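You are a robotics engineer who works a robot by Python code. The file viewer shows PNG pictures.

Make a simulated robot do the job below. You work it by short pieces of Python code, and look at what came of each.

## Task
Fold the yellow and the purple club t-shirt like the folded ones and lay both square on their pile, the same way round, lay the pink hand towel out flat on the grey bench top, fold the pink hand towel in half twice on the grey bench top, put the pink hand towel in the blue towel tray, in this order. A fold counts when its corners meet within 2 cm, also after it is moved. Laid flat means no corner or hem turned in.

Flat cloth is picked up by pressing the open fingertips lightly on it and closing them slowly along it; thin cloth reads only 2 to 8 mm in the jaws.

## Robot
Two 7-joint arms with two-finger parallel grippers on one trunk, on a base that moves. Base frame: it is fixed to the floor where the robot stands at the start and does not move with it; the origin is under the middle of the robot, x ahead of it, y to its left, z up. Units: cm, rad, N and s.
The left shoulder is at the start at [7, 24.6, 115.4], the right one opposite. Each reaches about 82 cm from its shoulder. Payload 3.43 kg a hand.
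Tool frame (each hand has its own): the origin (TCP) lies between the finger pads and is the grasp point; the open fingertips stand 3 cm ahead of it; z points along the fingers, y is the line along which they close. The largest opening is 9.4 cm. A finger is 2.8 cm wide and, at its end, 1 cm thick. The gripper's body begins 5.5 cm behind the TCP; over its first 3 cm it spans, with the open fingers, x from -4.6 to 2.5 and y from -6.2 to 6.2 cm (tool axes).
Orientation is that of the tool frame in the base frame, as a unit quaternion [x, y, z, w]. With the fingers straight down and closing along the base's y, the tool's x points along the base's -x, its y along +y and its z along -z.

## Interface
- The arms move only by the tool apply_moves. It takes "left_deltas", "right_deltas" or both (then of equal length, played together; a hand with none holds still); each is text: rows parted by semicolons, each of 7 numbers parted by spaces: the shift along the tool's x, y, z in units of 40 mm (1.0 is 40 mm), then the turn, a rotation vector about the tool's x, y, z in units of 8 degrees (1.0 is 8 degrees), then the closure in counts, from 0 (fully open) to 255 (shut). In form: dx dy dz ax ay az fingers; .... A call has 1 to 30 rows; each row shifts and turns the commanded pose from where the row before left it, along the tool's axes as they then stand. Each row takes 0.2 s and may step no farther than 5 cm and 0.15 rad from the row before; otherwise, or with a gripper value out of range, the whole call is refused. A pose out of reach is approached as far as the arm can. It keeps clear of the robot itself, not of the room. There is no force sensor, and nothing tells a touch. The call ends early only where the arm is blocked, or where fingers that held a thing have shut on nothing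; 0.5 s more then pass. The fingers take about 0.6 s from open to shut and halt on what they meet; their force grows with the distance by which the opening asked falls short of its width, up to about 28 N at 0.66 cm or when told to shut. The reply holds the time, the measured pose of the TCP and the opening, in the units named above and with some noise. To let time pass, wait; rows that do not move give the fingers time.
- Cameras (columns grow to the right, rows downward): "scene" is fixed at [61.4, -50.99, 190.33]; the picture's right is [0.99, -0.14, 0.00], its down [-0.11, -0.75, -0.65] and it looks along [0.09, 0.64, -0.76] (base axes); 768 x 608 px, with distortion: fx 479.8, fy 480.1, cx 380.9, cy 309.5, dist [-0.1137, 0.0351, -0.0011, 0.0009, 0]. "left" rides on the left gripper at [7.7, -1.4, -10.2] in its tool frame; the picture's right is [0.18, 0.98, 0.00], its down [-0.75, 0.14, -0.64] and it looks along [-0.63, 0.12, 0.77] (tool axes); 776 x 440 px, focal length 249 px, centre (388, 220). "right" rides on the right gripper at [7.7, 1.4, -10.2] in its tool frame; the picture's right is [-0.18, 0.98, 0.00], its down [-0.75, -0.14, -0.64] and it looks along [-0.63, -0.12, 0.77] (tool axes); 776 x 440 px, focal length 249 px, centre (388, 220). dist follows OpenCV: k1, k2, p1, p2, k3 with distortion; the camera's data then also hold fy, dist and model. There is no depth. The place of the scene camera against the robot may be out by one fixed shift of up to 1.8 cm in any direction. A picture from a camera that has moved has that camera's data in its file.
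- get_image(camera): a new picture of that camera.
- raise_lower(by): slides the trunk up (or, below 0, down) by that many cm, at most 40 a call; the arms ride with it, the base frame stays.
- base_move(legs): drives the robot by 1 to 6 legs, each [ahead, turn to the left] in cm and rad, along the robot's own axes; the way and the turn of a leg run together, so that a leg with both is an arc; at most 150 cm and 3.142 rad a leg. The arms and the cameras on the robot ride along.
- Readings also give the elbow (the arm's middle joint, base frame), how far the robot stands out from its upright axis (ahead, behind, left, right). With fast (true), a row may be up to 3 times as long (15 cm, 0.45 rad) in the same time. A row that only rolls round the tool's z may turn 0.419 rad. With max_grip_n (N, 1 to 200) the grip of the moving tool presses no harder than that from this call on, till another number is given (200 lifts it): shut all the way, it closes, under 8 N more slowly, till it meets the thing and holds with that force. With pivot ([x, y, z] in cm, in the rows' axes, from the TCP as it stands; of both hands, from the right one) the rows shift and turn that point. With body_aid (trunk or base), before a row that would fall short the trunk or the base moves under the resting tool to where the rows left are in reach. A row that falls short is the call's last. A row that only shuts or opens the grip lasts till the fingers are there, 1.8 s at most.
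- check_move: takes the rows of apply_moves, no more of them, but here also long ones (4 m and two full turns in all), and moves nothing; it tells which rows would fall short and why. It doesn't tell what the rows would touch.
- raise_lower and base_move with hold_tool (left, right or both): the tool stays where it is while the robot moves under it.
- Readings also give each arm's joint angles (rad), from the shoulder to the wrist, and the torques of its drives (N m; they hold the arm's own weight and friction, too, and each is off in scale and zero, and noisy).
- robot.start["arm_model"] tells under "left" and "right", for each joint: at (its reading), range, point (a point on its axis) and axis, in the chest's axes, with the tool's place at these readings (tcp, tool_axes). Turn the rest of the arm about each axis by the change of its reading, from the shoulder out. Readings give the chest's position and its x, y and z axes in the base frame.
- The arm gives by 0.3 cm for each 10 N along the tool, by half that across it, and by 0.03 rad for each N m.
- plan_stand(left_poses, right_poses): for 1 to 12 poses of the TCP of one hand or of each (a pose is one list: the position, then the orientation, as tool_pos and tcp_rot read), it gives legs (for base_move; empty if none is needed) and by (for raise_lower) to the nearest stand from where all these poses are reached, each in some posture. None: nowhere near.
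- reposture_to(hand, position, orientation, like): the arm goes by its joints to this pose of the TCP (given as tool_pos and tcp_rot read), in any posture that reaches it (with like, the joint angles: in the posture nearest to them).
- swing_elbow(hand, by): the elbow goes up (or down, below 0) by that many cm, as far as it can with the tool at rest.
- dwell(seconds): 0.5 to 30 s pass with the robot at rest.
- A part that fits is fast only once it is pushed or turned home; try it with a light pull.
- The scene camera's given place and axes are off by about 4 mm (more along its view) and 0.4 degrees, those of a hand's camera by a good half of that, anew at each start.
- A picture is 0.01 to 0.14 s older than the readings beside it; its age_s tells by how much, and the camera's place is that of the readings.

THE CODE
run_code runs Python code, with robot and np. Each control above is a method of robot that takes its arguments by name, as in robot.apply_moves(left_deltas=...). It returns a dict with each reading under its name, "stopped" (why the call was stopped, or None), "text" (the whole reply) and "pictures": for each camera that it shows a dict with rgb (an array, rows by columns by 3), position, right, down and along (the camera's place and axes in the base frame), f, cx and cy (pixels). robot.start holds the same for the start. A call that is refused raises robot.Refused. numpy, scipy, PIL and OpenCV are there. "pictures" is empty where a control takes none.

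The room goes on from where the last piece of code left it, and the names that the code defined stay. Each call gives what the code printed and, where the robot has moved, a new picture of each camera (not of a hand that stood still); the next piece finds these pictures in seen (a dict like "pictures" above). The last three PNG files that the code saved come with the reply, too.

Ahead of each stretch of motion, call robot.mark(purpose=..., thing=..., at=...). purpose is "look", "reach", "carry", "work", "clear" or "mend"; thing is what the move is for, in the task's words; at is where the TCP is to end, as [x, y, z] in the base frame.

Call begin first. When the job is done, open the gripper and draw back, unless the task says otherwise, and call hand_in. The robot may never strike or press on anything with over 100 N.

Request:
begin()

```text
The code runs in /workdir/runs/start0.
time: 0.0
left_tool_pos: [44.42, 38.34, 136.17]
left_tcp_rot: [0.0, 1.0, 0.0, 0.001]
left_grip_width: 9.39
left_joint angles: [2.73, -0.243, -0.949, 1.107, 1.489, -2.498, 0.29]
left_joint torques: [10.65, -1.04, -3.63, -7.53, -0.05, -0.12, 0.07]
left_elbow: [20.0, 20.0, 141.0]
right_tool_pos: [35.79, -1.26, 135.23]
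right_tcp_rot: [0.0, 1.0, 0.001, -0.003]
right_grip_width: 9.39
right_joint angles: [2.635, 0.227, 1.382, 1.278, 1.593, 2.487, -2.979]
right_joint torques: [8.8, 5.47, 3.91, -4.72, 0.05, 0.01, -0.05]
right_elbow: [21.5, -28.3, 140.4]
trunk travel left (down, up): [-73.4, 10.6]
robot x, y, heading: [0.42, 0.07, 0.006]
stands out: [50.0, 27.0, 44.0, 35.0]
chest position: [0.02, 0.01, 115.41]
chest axes: [[1.0, 0.0, -0.0001], [0.0, 1.0, -0.0001], [0.0001, 0.0001, 1.0]]
at 0 s; pictures: scene, right, left
```

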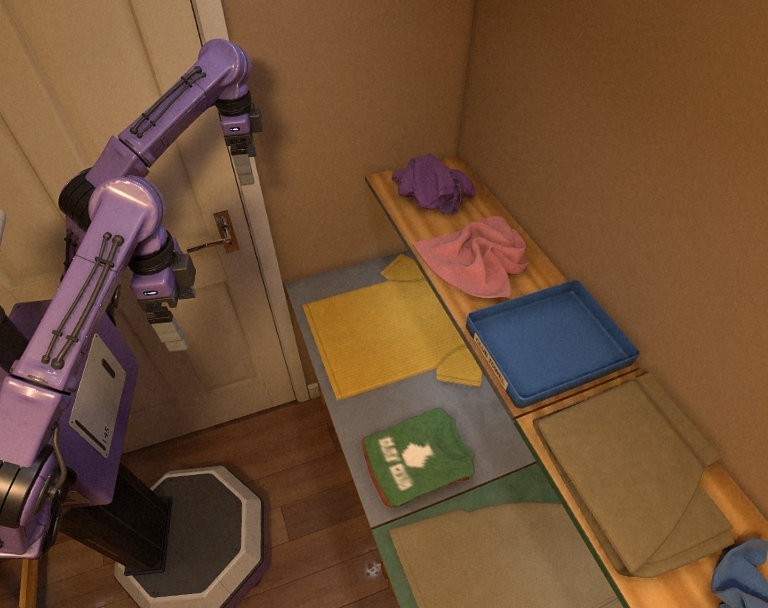

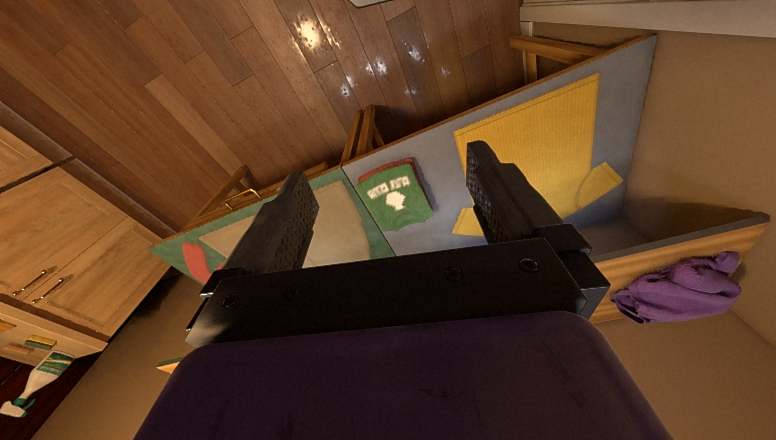

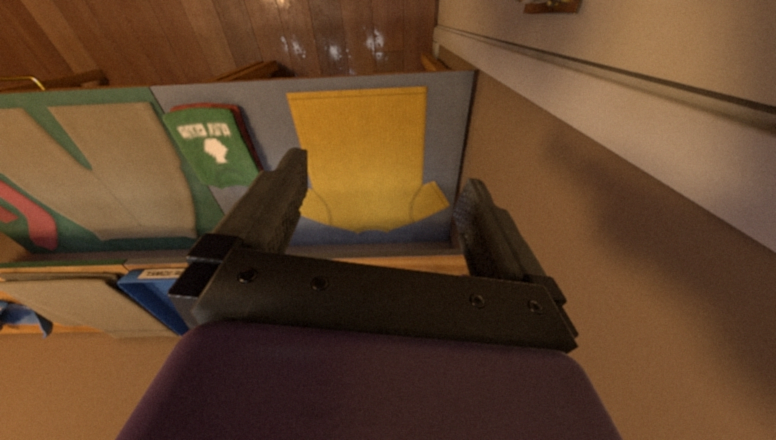

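```python
import numpy as np, cv2, json
from PIL import Image
S=robot.start
print(S.keys())
for k,v in S.items():
    if k not in('pictures','text'): print(k,v)
for k,p in S['pictures'].items():
    print(k,{a:(b if a!='rgb' else b.shape) for a,b in p.items()})
im=S['pictures']['scene']['rgb']
Image.fromarray(im).crop((260,130,680,560)).resize((1260,1290),Image.LANCZOS).save('a.png')
```

```text
dict_keys(['stopped', 'text', 'time', 'left_tool_pos', 'left_tcp_rot', 'left_grip_width', 'left_joint angles', 'left_joint torques', 'left_elbow', 'right_tool_pos', 'right_tcp_rot', 'right_grip_width', 'right_joint angles', 'right_joint torques', 'right_elbow', 'trunk travel left (down, up)', 'robot x, y, heading', 'stands out', 'chest position', 'chest axes', 'pictures', 'arm_model'])
stopped None
time 0.0
left_tool_pos [44.42, 38.34, 136.17]
left_tcp_rot [0.0, 1.0, 0.0, 0.001]
left_grip_width 9.39
left_joint angles [2.73, -0.243, -0.949, 1.107, 1.489, -2.498, 0.29]
left_joint torques [10.65, -1.04, -3.63, -7.53, -0.05, -0.12, 0.07]
left_elbow [20.0, 20.0, 141.0]
right_tool_pos [35.79, -1.26, 135.23]
right_tcp_rot [0.0, 1.0, 0.001, -0.003]
right_grip_width 9.39
right_joint angles [2.635, 0.227, 1.382, 1.278, 1.593, 2.487, -2.979]
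right_joint torques [8.8, 5.47, 3.91, -4.72, 0.05, 0.01, -0.05]
right_elbow [21.5, -28.3, 140.4]
trunk travel left (down, up) [-73.4, 10.6]
robot x, y, heading [0.42, 0.07, 0.006]
stands out [50.0, 27.0, 44.0, 35.0]
chest position [0.02, 0.01, 115.41]
chest axes [[1.0, 0.0, -0.0001], [0.0, 1.0, -0.0001], [0.0001, 0.0001, 1.0]]
arm_model {'left': {'at': [2.73039, -0.24278, -0.94928, 1.10619, 1.48824, -2.49704, 0.29025], 'range': [[-1.15192, 2.96706], [-0.40143, 2.56563], [-2.56563, 2.56563], [0.03491, 2.51327], [-2.86234, 2.86234], [-2.86234, 2.86234], [-3.00197, 3.00197]], 'point': [[6.98, 17.7, 0.01], [6.98, 24.62, 0.01], [10.35, 22.53, 7.74], [20.03, 20.0, 25.62], [27.96, 24.71, 31.8], [44.35, 38.31, 39.78], [44.36, 38.31, 34.28]], 'axis': [[0.0, -1.0, -0.0001], [-0.9167, 0.0, 0.3996], [-0.3878, 0.2404, -0.8898], [-0.6894, 0.5651, 0.4532], [-0.7207, -0.5978, -0.3509], [-0.2486, -0.83, 0.4993], [-0.0019, -0.0004, 1.0]], 'slides': [False, False, False, False, False, False, False], 'tcp': [44.39, 38.32, 20.78], 'tool_axes': [[-1.0, -0.0002, -0.0019], [-0.0002, 1.0, 0.0004], [0.0019, 0.0004, -1.0]]}, 'right': {'at': [2.6351, 0.22689, 1.38178, 1.27671, 1.59418, 2.48762, -2.9798], 'range': [[-1.15192, 2.96706], [-0.40143, 2.56563], [-2.56563, 2.56563], [0.03491, 2.51327], [-2.86234, 2.86234], [-2.86234, 2.86234], [-3.00197, 3.00197]], 'point': [[6.98, -17.72, 0.01], [6.98, -24.64, 0.01], [11.09, -26.59, 7.41], [21.47, -28.31, 24.98], [26.83, -20.67, 31.0], [35.85, -1.32, 38.84], [35.82, -1.31, 33.34]], 'axis': [[0.0, -1.0, -0.0001], [0.8745, 0.0, -0.485], [0.4725, -0.225, 0.8521], [-0.8385, 0.183, 0.5133], [0.3967, 0.8507, 0.3448], [-0.1419, 0.8558, -0.4975], [-0.0053, 0.0022, -1.0]], 'slides': [False, False, False, False, False, False, False], 'tcp': [35.75, -1.28, 19.84],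 'tool_axes': [[-1.0, 0.0001, 0.0053], [0.0002, 1.0, 0.0022], [-0.0053, 0.0022, -1.0]]}}
scene {'position': array([ 61.4 , -50.99, 190.33]), 'right': array([ 0.9902, -0.14  ,  0.    ]), 'down': array([-0.1064, -0.7523, -0.6502]), 'along': array([ 0.091 ,  0.6438, -0.7598]), 'f': 479.8, 'cx': 380.9, 'cy': 309.5, 'fy': 480.1, 'dist': array([-0.1137,  0.0351, -0.0011,  0.0009,  0.    ]), 'model': 'radial', 'age_s': 0.093, 'rgb': (608, 768, 3)}
right {'position': array([2.8310e+01, 1.1000e-01, 1.4545e+02]), 'right': array([ 1.862e-01,  9.825e-01, -2.000e-04]), 'down': array([ 0.7567, -0.1434,  0.6379]), 'along': array([ 0.6267, -0.119 , -0.7701]), 'f': 249.1, 'cx': 388.0, 'cy': 220.0, 'age_s': 0.042, 'rgb': (440, 776, 3)}
left {'position': array([ 36.69,  36.87, 146.43]), 'right': array([-0.1824,  0.9833, -0.0015]), 'down': array([0.7527, 0.1405, 0.6432]), 'along': array([ 0.6326,  0.1162, -0.7657]), 'f': 249.1, 'cx': 388.0, 'cy': 220.0, 'age_s': 0.045, 'rgb': (440, 776, 3)}
at 0 s; pictures: a.png
```

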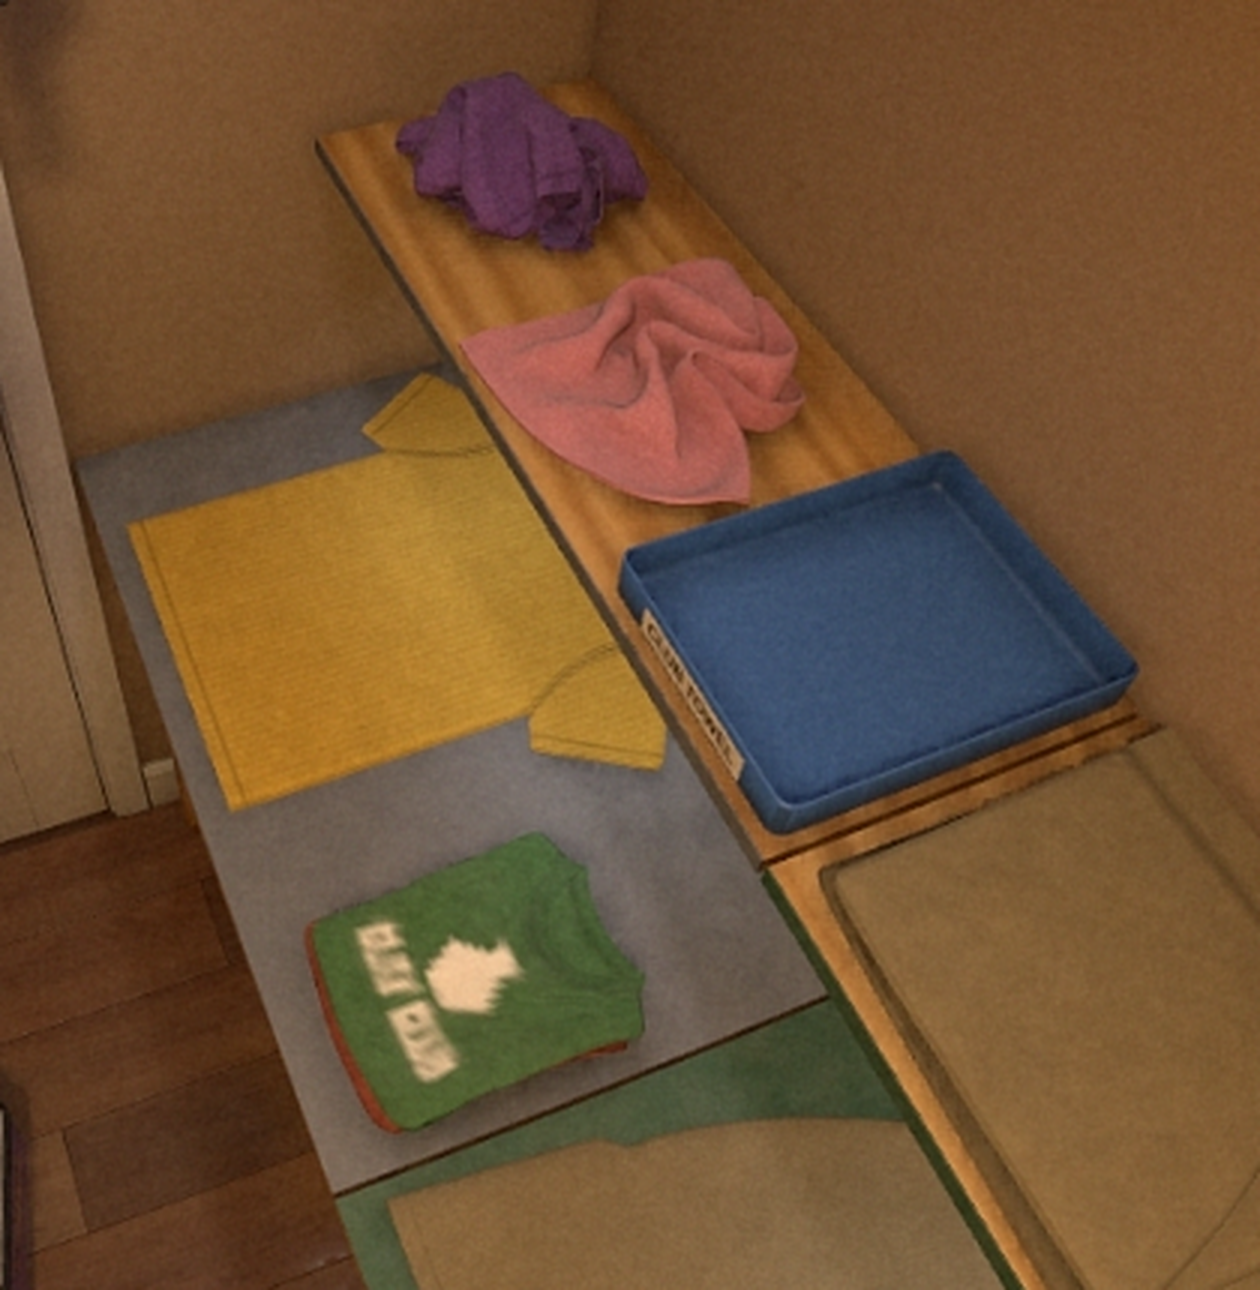

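```python
def ray(p,u,v):
    if 'dist' in p and p.get('dist') is not None:
        K=np.array([[p['f'],0,p['cx']],[0,p.get('fy',p['f']),p['cy']],[0,0,1]])
        xy=cv2.undistortPointsIter(np.array([[[u,v]]],float),K,np.array(p['dist']),None,None,(3,50,1e-9))[0,0]
    else: xy=((u-p['cx'])/p['f'],(v-p['cy'])/p['f'])
    d=np.array(p['along'])+xy[0]*np.array(p['right'])+xy[1]*np.array(p['down'])
    return np.array(p['position'],float),d/np.linalg.norm(d)
def onz(p,u,v,z):
    o,d=ray(p,u,v); return o+d*(z-o[2])/d[2]
def proj(p,P):
    P=np.asarray(P,float); q=P-np.array(p['position'])
    z=q@np.array(p['along']); x=q@np.array(p['right'])/z; y=q@np.array(p['down'])/z
    if 'dist' in p and p.get('dist') is not None:
        k1,k2,p1,p2,k3=p['dist']; r2=x*x+y*y; s=1+k1*r2+k2*r2*r2+k3*r2**3
        x,y=x*s+2*p1*x*y+p2*(r2+2*x*x), y*s+p1*(r2+2*y*y)+2*p2*x*y
    u=p['f']*x+p['cx']; v=p.get('fy',p['f'])*y+p['cy']
    u=np.where(z>0,u,-1e4)
    return np.stack([u,v],-1)
def tri(*obs):
    A=np.zeros((3,3));b=np.zeros(3);R=[]
    for p,u,v in obs:
        o,d=ray(p,u,v);M=np.eye(3)-np.outer(d,d);A+=M;b+=M@o;R.append((o,M))
    X=np.linalg.solve(A,b)
    return X.round(2),[round(float(np.linalg.norm(M@(X-o))),2) for o,M in R]
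def crop(p,box,s,name,grid=20):
    im=Image.fromarray(p['rgb']).crop(box); im=im.resize((int(im.width*s),int(im.height*s)),Image.BICUBIC)
    a=np.array(im)
    if grid:
      for u in range((box[0]//grid+1)*grid,box[2],grid):
        x=int((u-box[0]+.5)*s); cv2.line(a,(x,0),(x,8),(255,255,255),1); cv2.putText(a,str(u),(x-12,20),0,0.4,(255,255,255),1)
      for v in range((box[1]//grid+1)*grid,box[3],grid):
        y=int((v-box[1]+.5)*s); cv2.line(a,(0,y),(8,y),(255,255,255),1); cv2.putText(a,str(v),(10,y+4),0,0.4,(255,255,255),1)
    Image.fromarray(a).save(name)
P0=S['pictures']
crop(P0['left'],(120,50,500,300),3.5,'a.png')
crop(P0['right'],(320,20,776,330),3,'b.png')
```

```text
at 0 s; pictures: a.png, b.png
```

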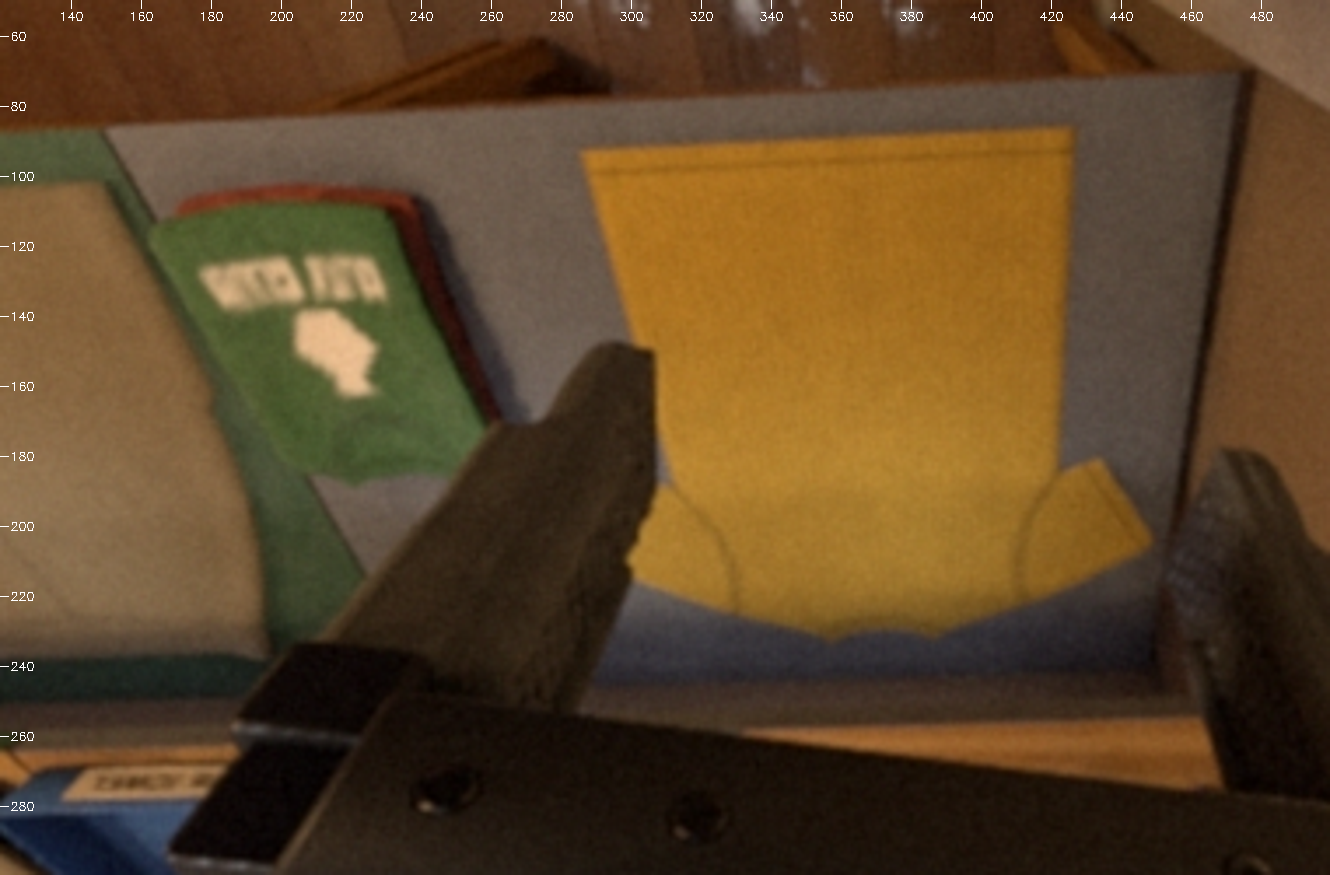

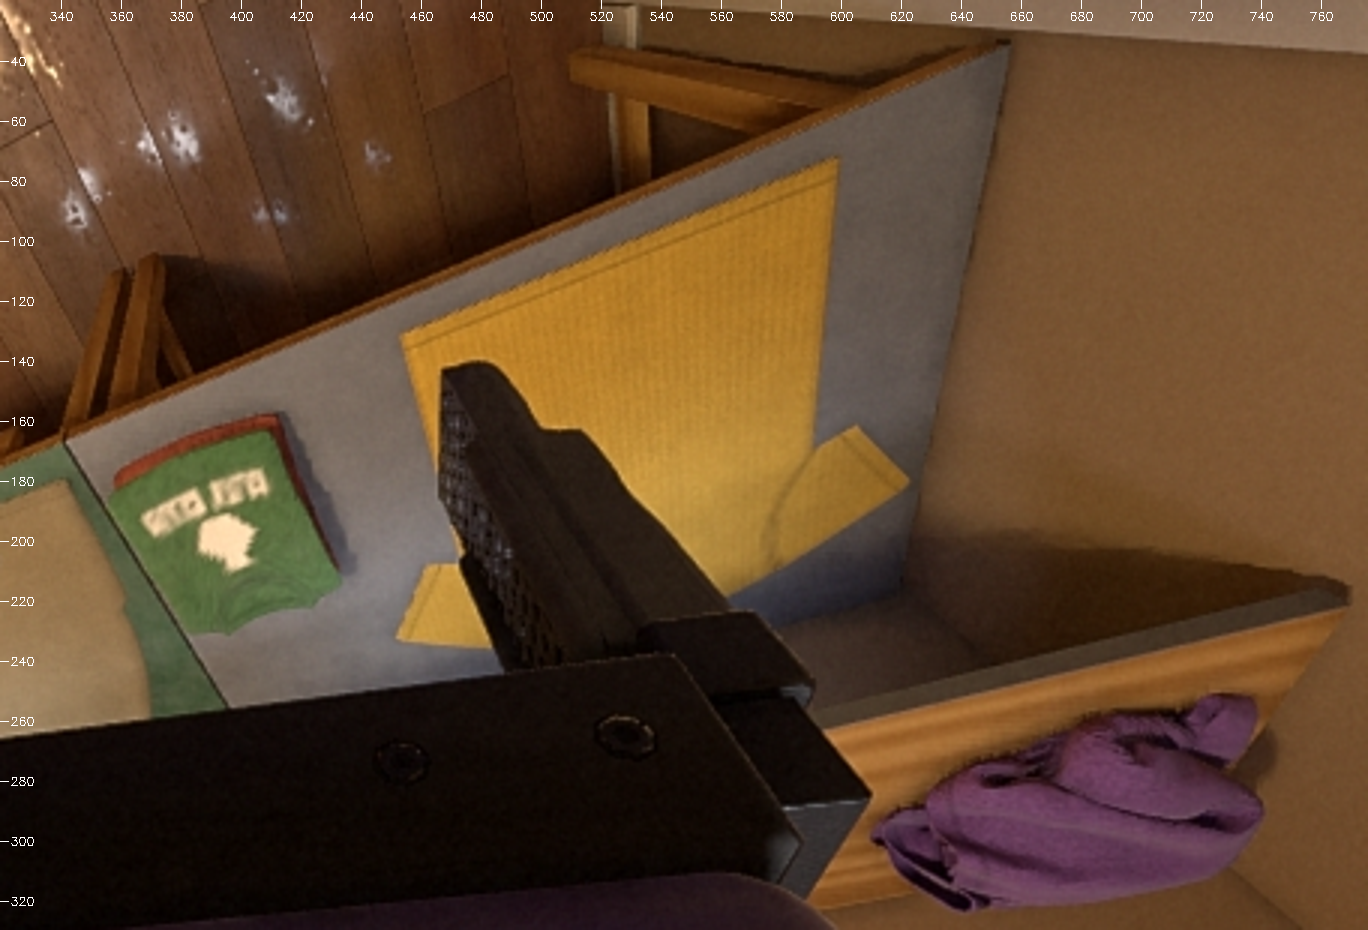

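```python
sc,L,R=P0['scene'],P0['left'],P0['right']
def c(x,y): return (260+x/3-.33,130+y/3-.33)
pts={'hemL':[c(127,526),(426.5,86),(598.5,72)],'hemR':[c(230,810),(285.5,92.7),(453,131.5)],
'slLlow':[c(362,432),(434,181),(605,161.5)],'slLup':[c(424,372),(449,204.5),(622.5,180)],
'benchFL':[c(77,463),(474,70.5),(655.5,34)],'benchFR':[c(336,1196),(149,86.5),(341,167)]}
for k,(a,b,d) in pts.items():
    print(k,tri((sc,*a),(L,*b),(R,*d)),tri((L,*b),(R,*d)),tri((sc,*a),(L,*b)))
print('slRup',tri((sc,*c(660,769)),(R,451.5,232.5)))
print('slRlow',tri((sc,*c(531,752)),(R,461.5,207.5)))
print('shelf FL',tri((sc,*c(318,135)),(R,769,222)))
print('pile',tri((sc,*c(540,832)),(R,433.5,211.5)),tri((sc,*c(405,1128)),(R,357,184),(L,162,116)))
```

```text
hemL (array([49.57, 49.43, 76.03]), [1.72, 0.43, 1.32]) (array([49.34, 49.43, 74.23]), [0.3, 0.3]) (array([49.9 , 49.12, 77.8 ]), [0.94, 0.94])
hemR (array([57.51, 14.03, 76.63]), [1.58, 0.25, 1.34]) (array([57.47, 13.4 , 74.84]), [0.35, 0.35]) (array([57.85, 14.42, 77.56]), [0.85, 0.85])
slLlow (array([76.25, 60.06, 75.38]), [1.7, 0.55, 1.31]) (array([76.23, 59.88, 74.18]), [0.5, 0.5]) (array([76.2 , 59.56, 77.05]), [0.98, 0.98])
slLup (array([84.67, 68.36, 75.29]), [2.0, 0.69, 1.47]) (array([84.7 , 68.15, 73.98]), [0.53, 0.53]) (array([84.45, 67.68, 77.16]), [1.21, 1.21])
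benchFL (array([44.22, 60.41, 74.89]), [1.8, 0.5, 1.36]) (array([43.84, 60.56, 73.13]), [0.36, 0.36]) (array([44.69, 59.58, 77.19]), [0.97, 0.97])
benchFR (array([ 62.48, -20.22,  76.11]), [1.51, 0.2, 1.32]) (array([ 62.51, -21.5 ,  74.43]), [0.41, 0.41]) (array([ 62.93, -19.74,  76.66]), [0.82, 0.82])
slRup (array([97.62, 13.2 , 75.2 ]), [1.58, 1.58])
slRlow (array([86.24, 17.01, 74.93]), [1.5, 1.5])
shelf FL (array([ 74.24,  70.25, 107.92]), [1.15, 1.15])
pile (array([84.44,  7.04, 77.5 ]), [1.8, 1.8]) (array([ 68.09, -16.72,  79.16]), [1.66, 1.58, 0.6])
at 0 s; pictures: none, as the robot has not moved
```

```python
import time
def grab(cam,n=6):
    ps=[]
    for i in range(n):
        r=robot.get_image(camera=cam)
        p=r['pictures'][cam] if 'pictures' in r else r
        ps.append(p)
    p=dict(ps[-1]); p['rgb']=np.mean([q['rgb'].astype(float) for q in ps],0).round().astype(np.uint8)
    for k in('position','right','down','along'): p[k]=np.mean([q[k] for q in ps],0)
    return p
t=time.time()
r=robot.get_image(camera='scene'); print(r.keys(), r['text'])
A0={k:grab(k,8) for k in('scene','left','right')}
print(time.time()-t)
crop(A0['scene'],(340,390,500,540),8,'a.png',10)
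crop(A0['right'],(335,140,455,250),10,'b.png',10)
crop(A0['scene'],(120,100,290,370),4.5,'c.png',10)
```

```text
dict_keys(['stopped', 'text', 'taken', 'pictures']) taken
10.587442636489868
at 0 s; pictures: a.png, b.png, c.png
```

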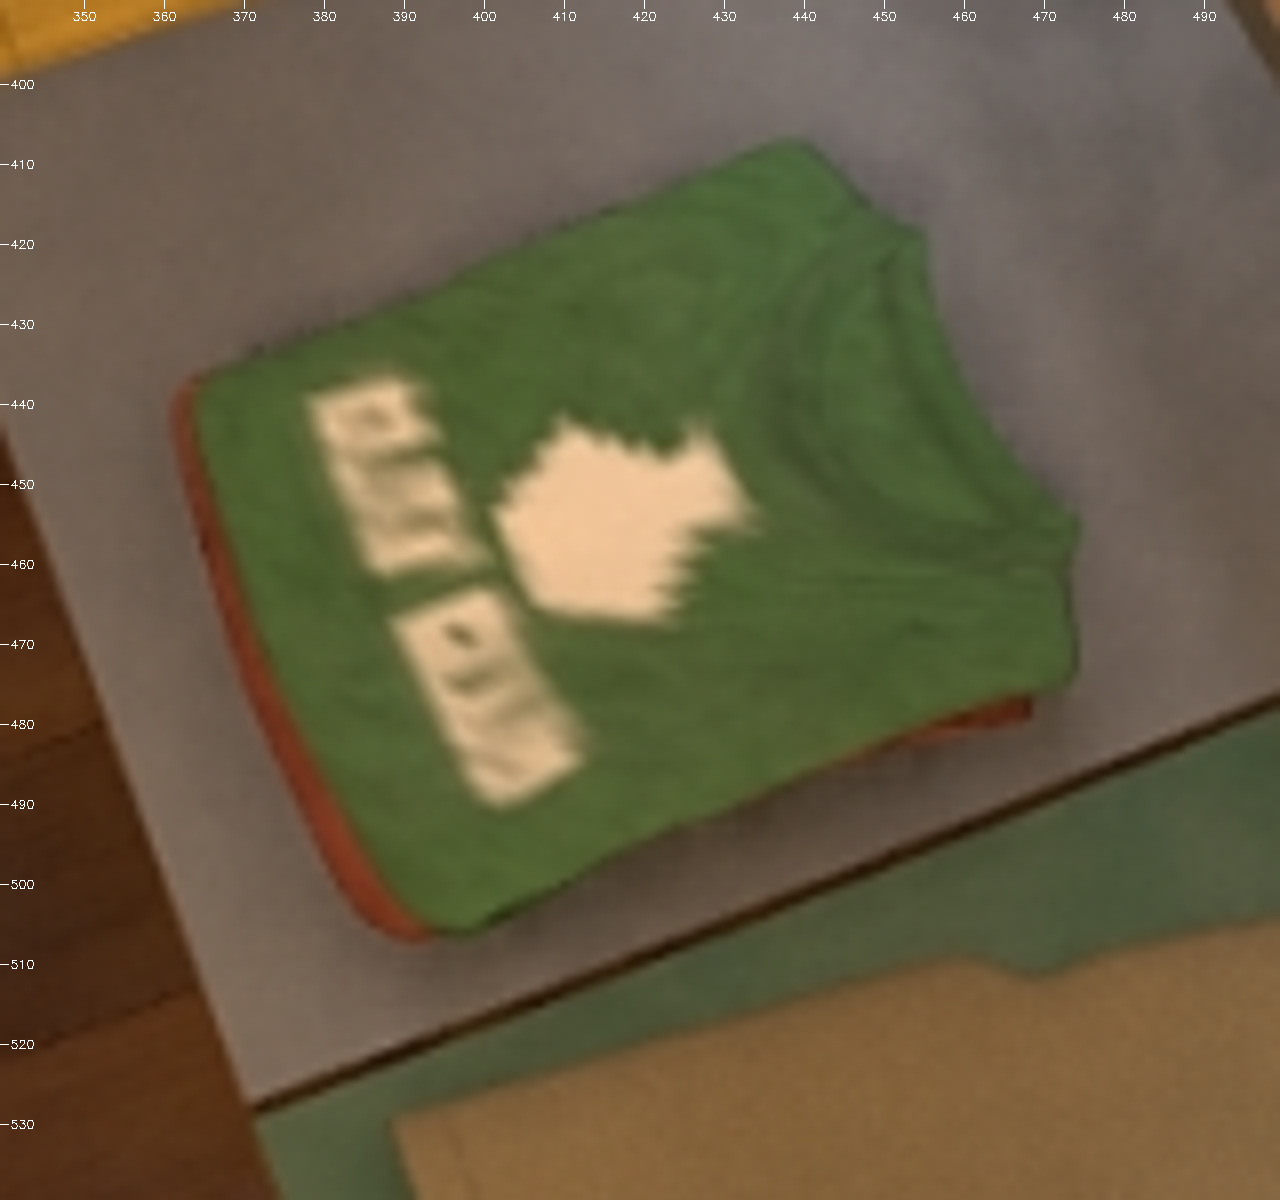

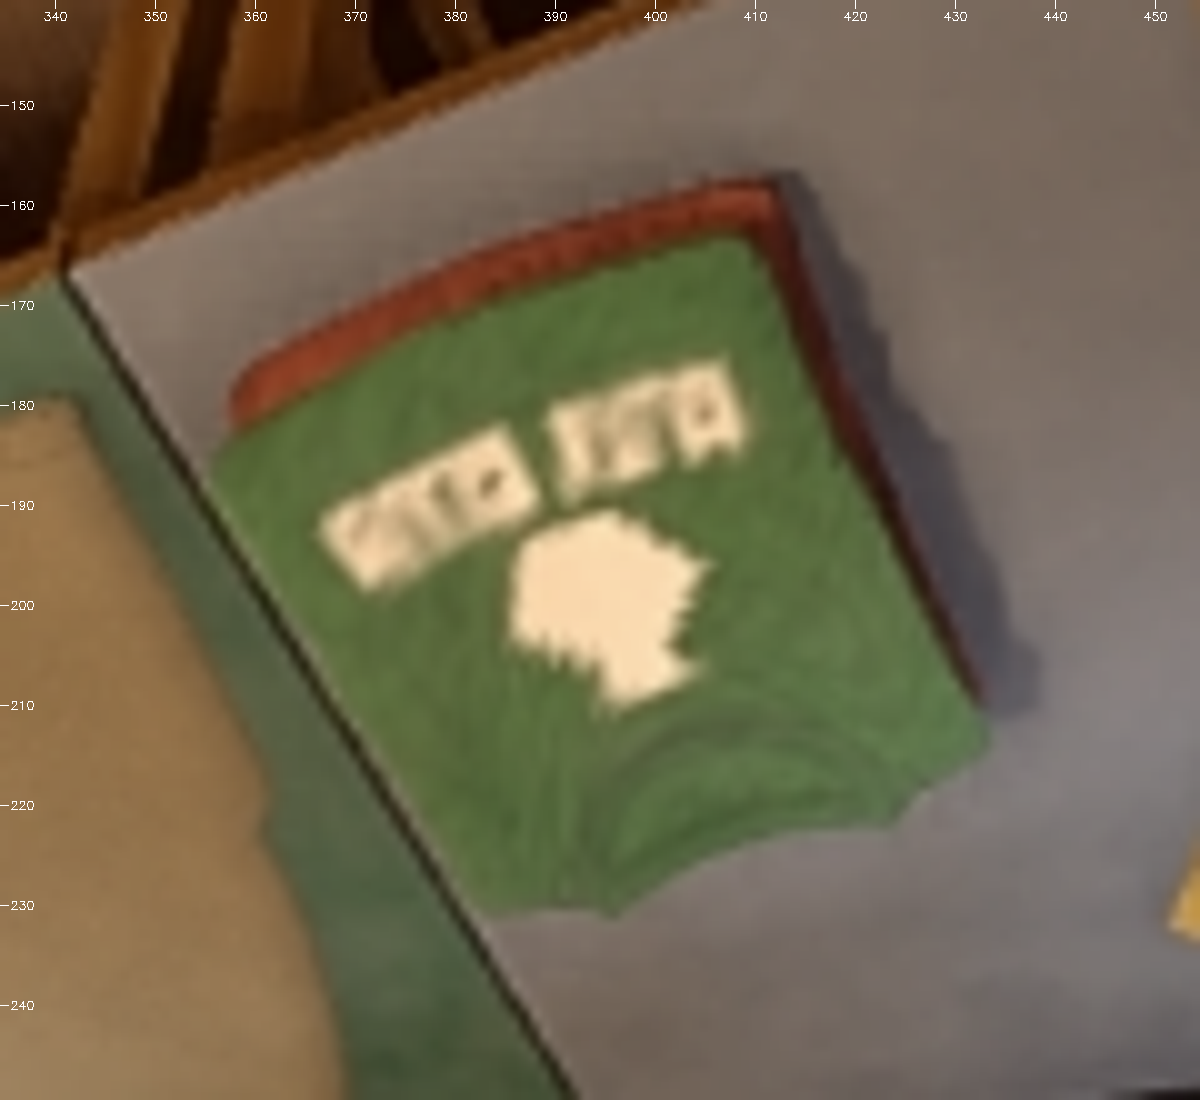

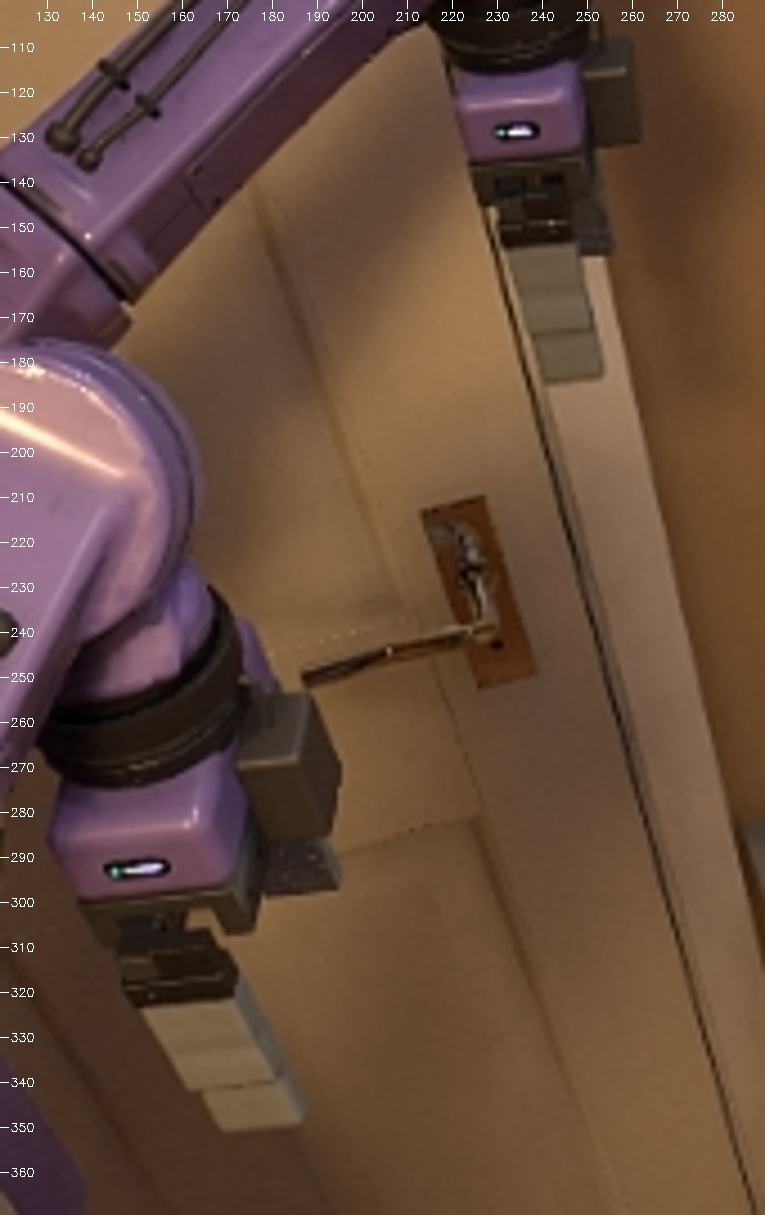

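```python
sc,L,R=A0['scene'],A0['left'],A0['right']
for P in([34.39,-6.96,132.23],[37.19,-6.96,132.23],[43.02,32.64,133.17],[45.82,32.64,133.17]): print(proj(sc,P))
crop(sc,(275,235,495,415),6,'a.png',10)
crop(sc,(355,140,555,320),6.5,'b.png',10)
crop(sc,(450,265,660,485),6,'c.png',10)
```

```text
[161.30904694 359.65418081]
[179.74239877 357.69829653]
[233.45874515 191.98837658]
[247.24287061 190.63043022]
at 0 s; pictures: a.png, b.png, c.png
```

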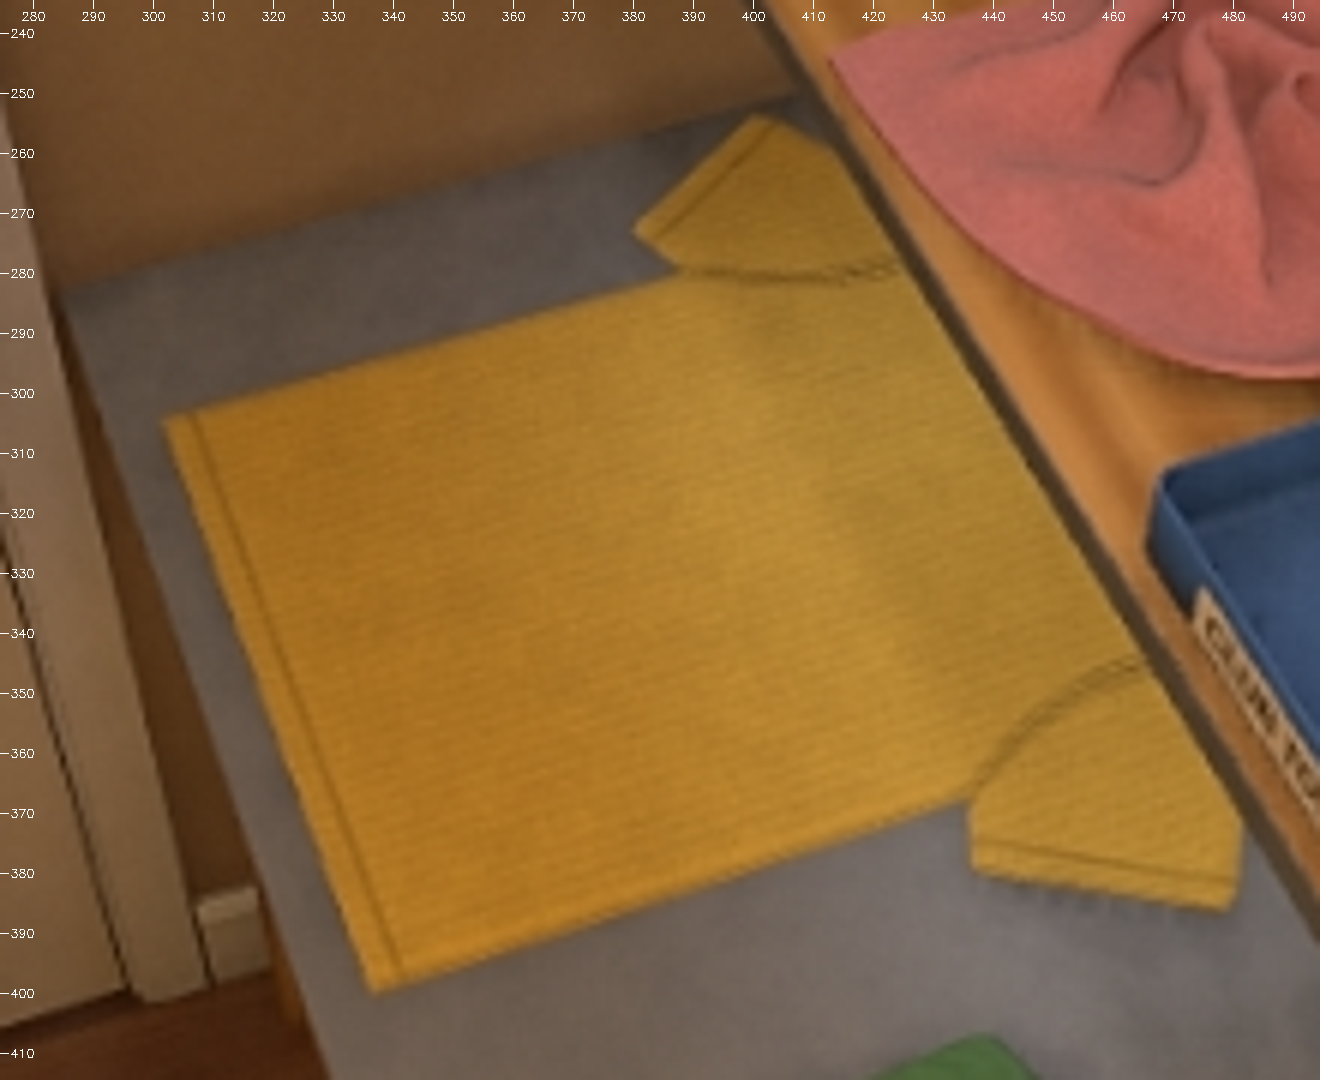

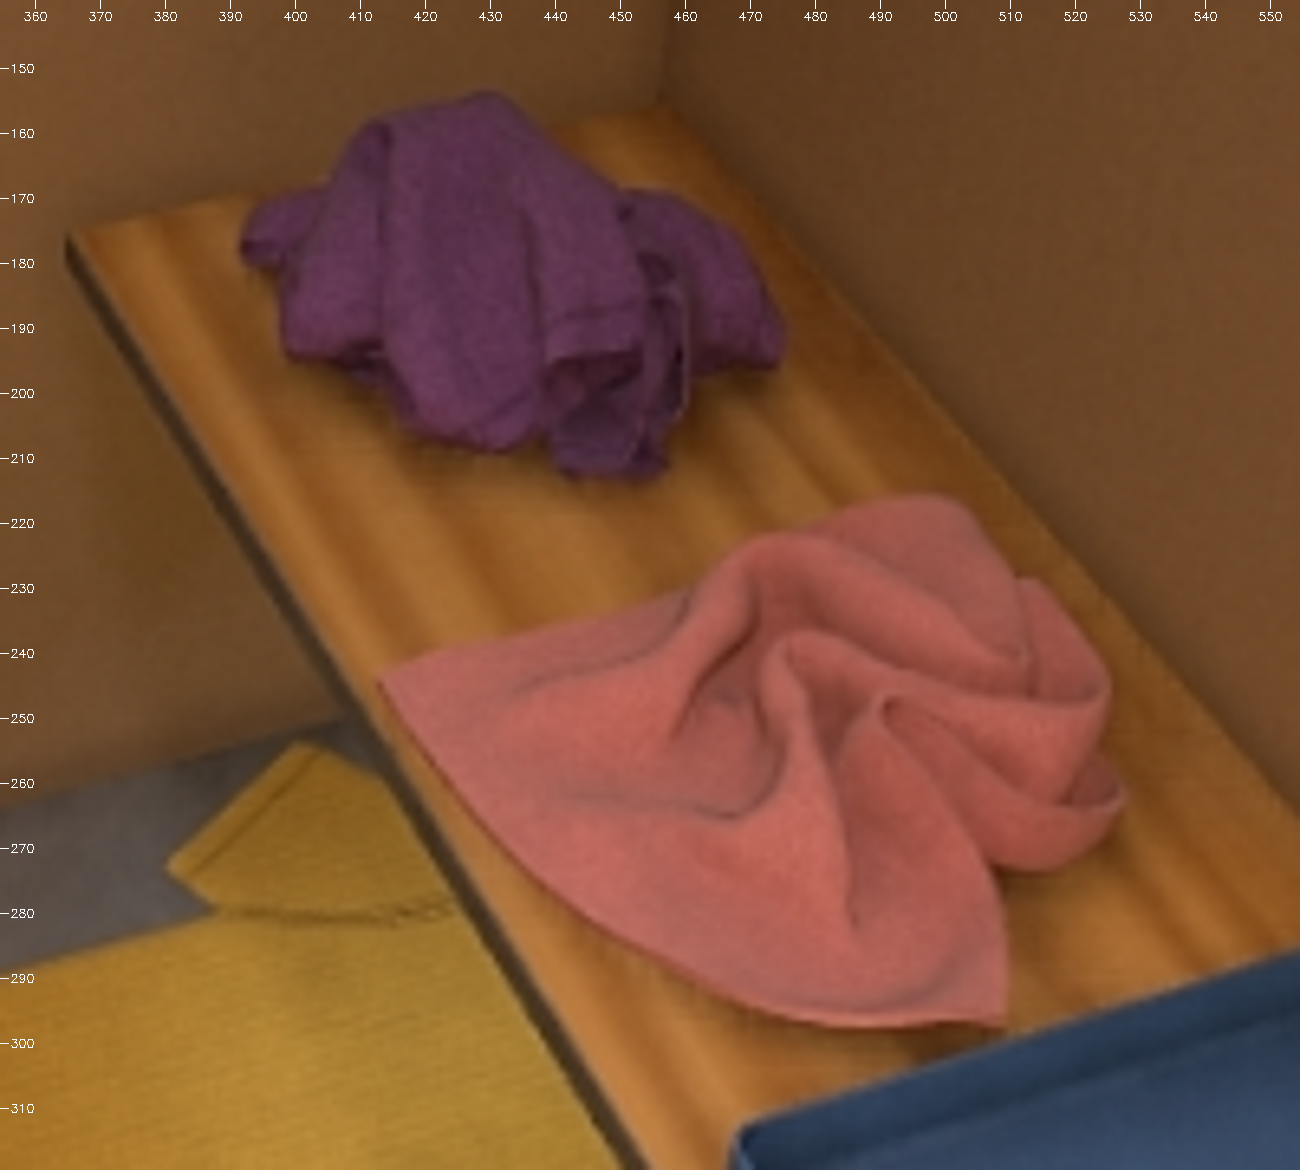

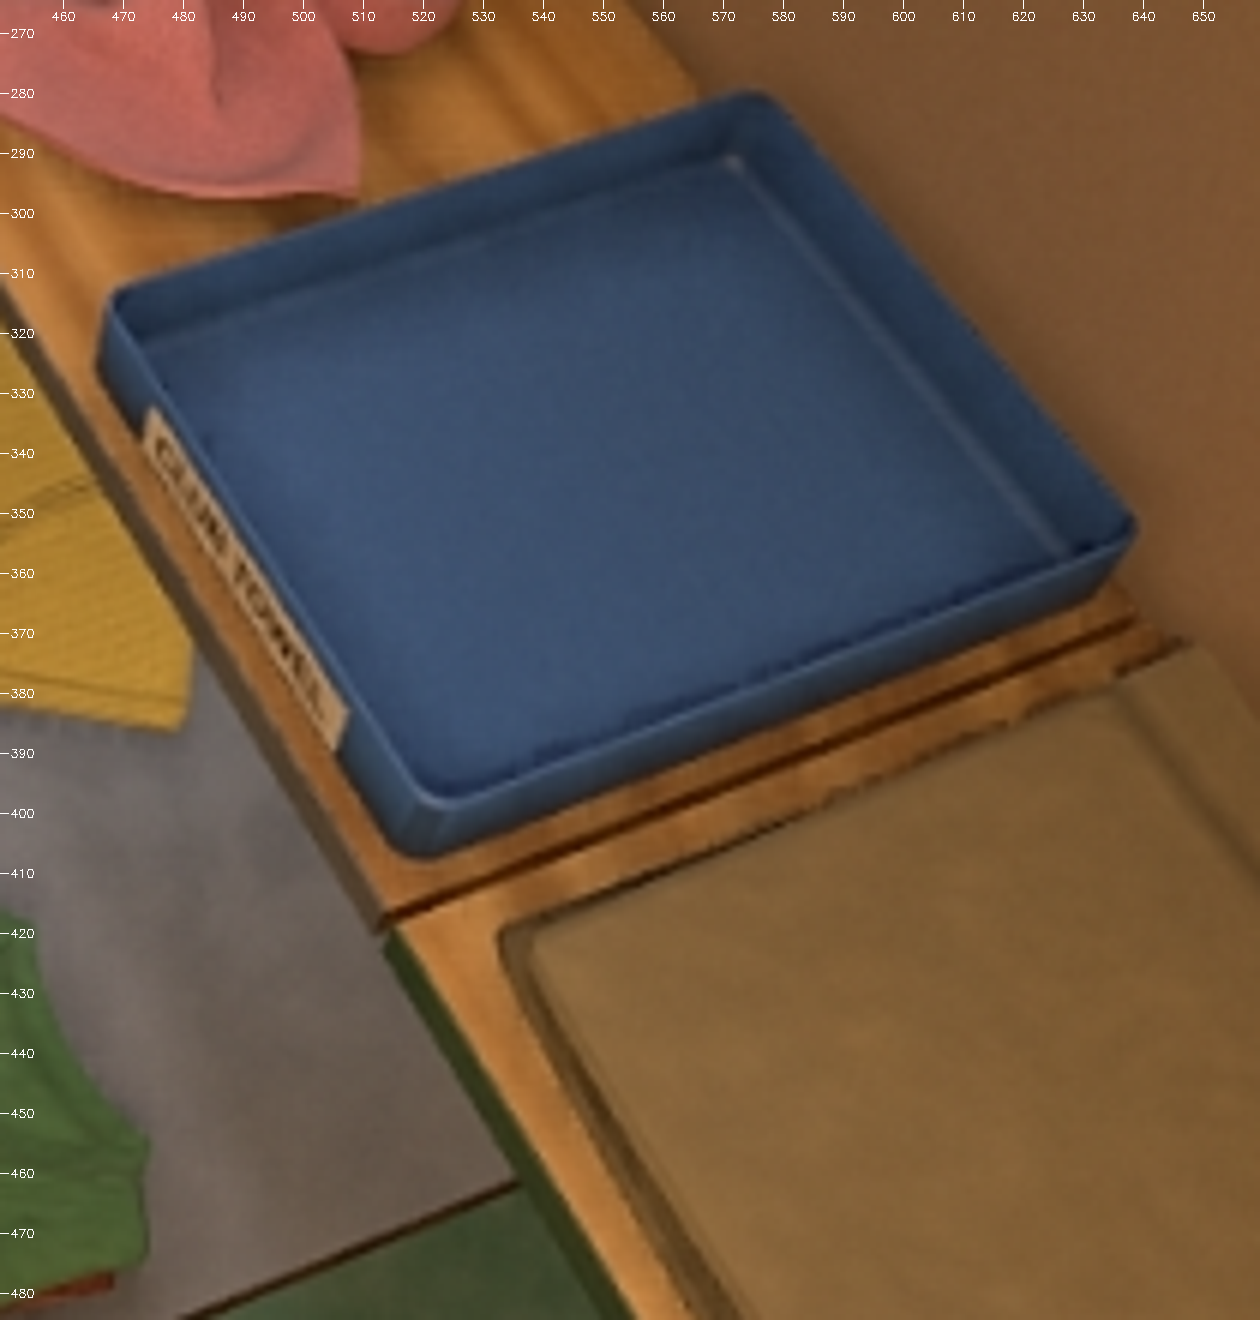

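```python
crop(L,(270,60,490,260),6,'a.png',10)
crop(R,(440,20,776,270),4.2,'b.png',10)
crop(L,(100,70,290,300),6,'c.png',10)
```

```text
at 0 s; pictures: a.png, b.png, c.png
```

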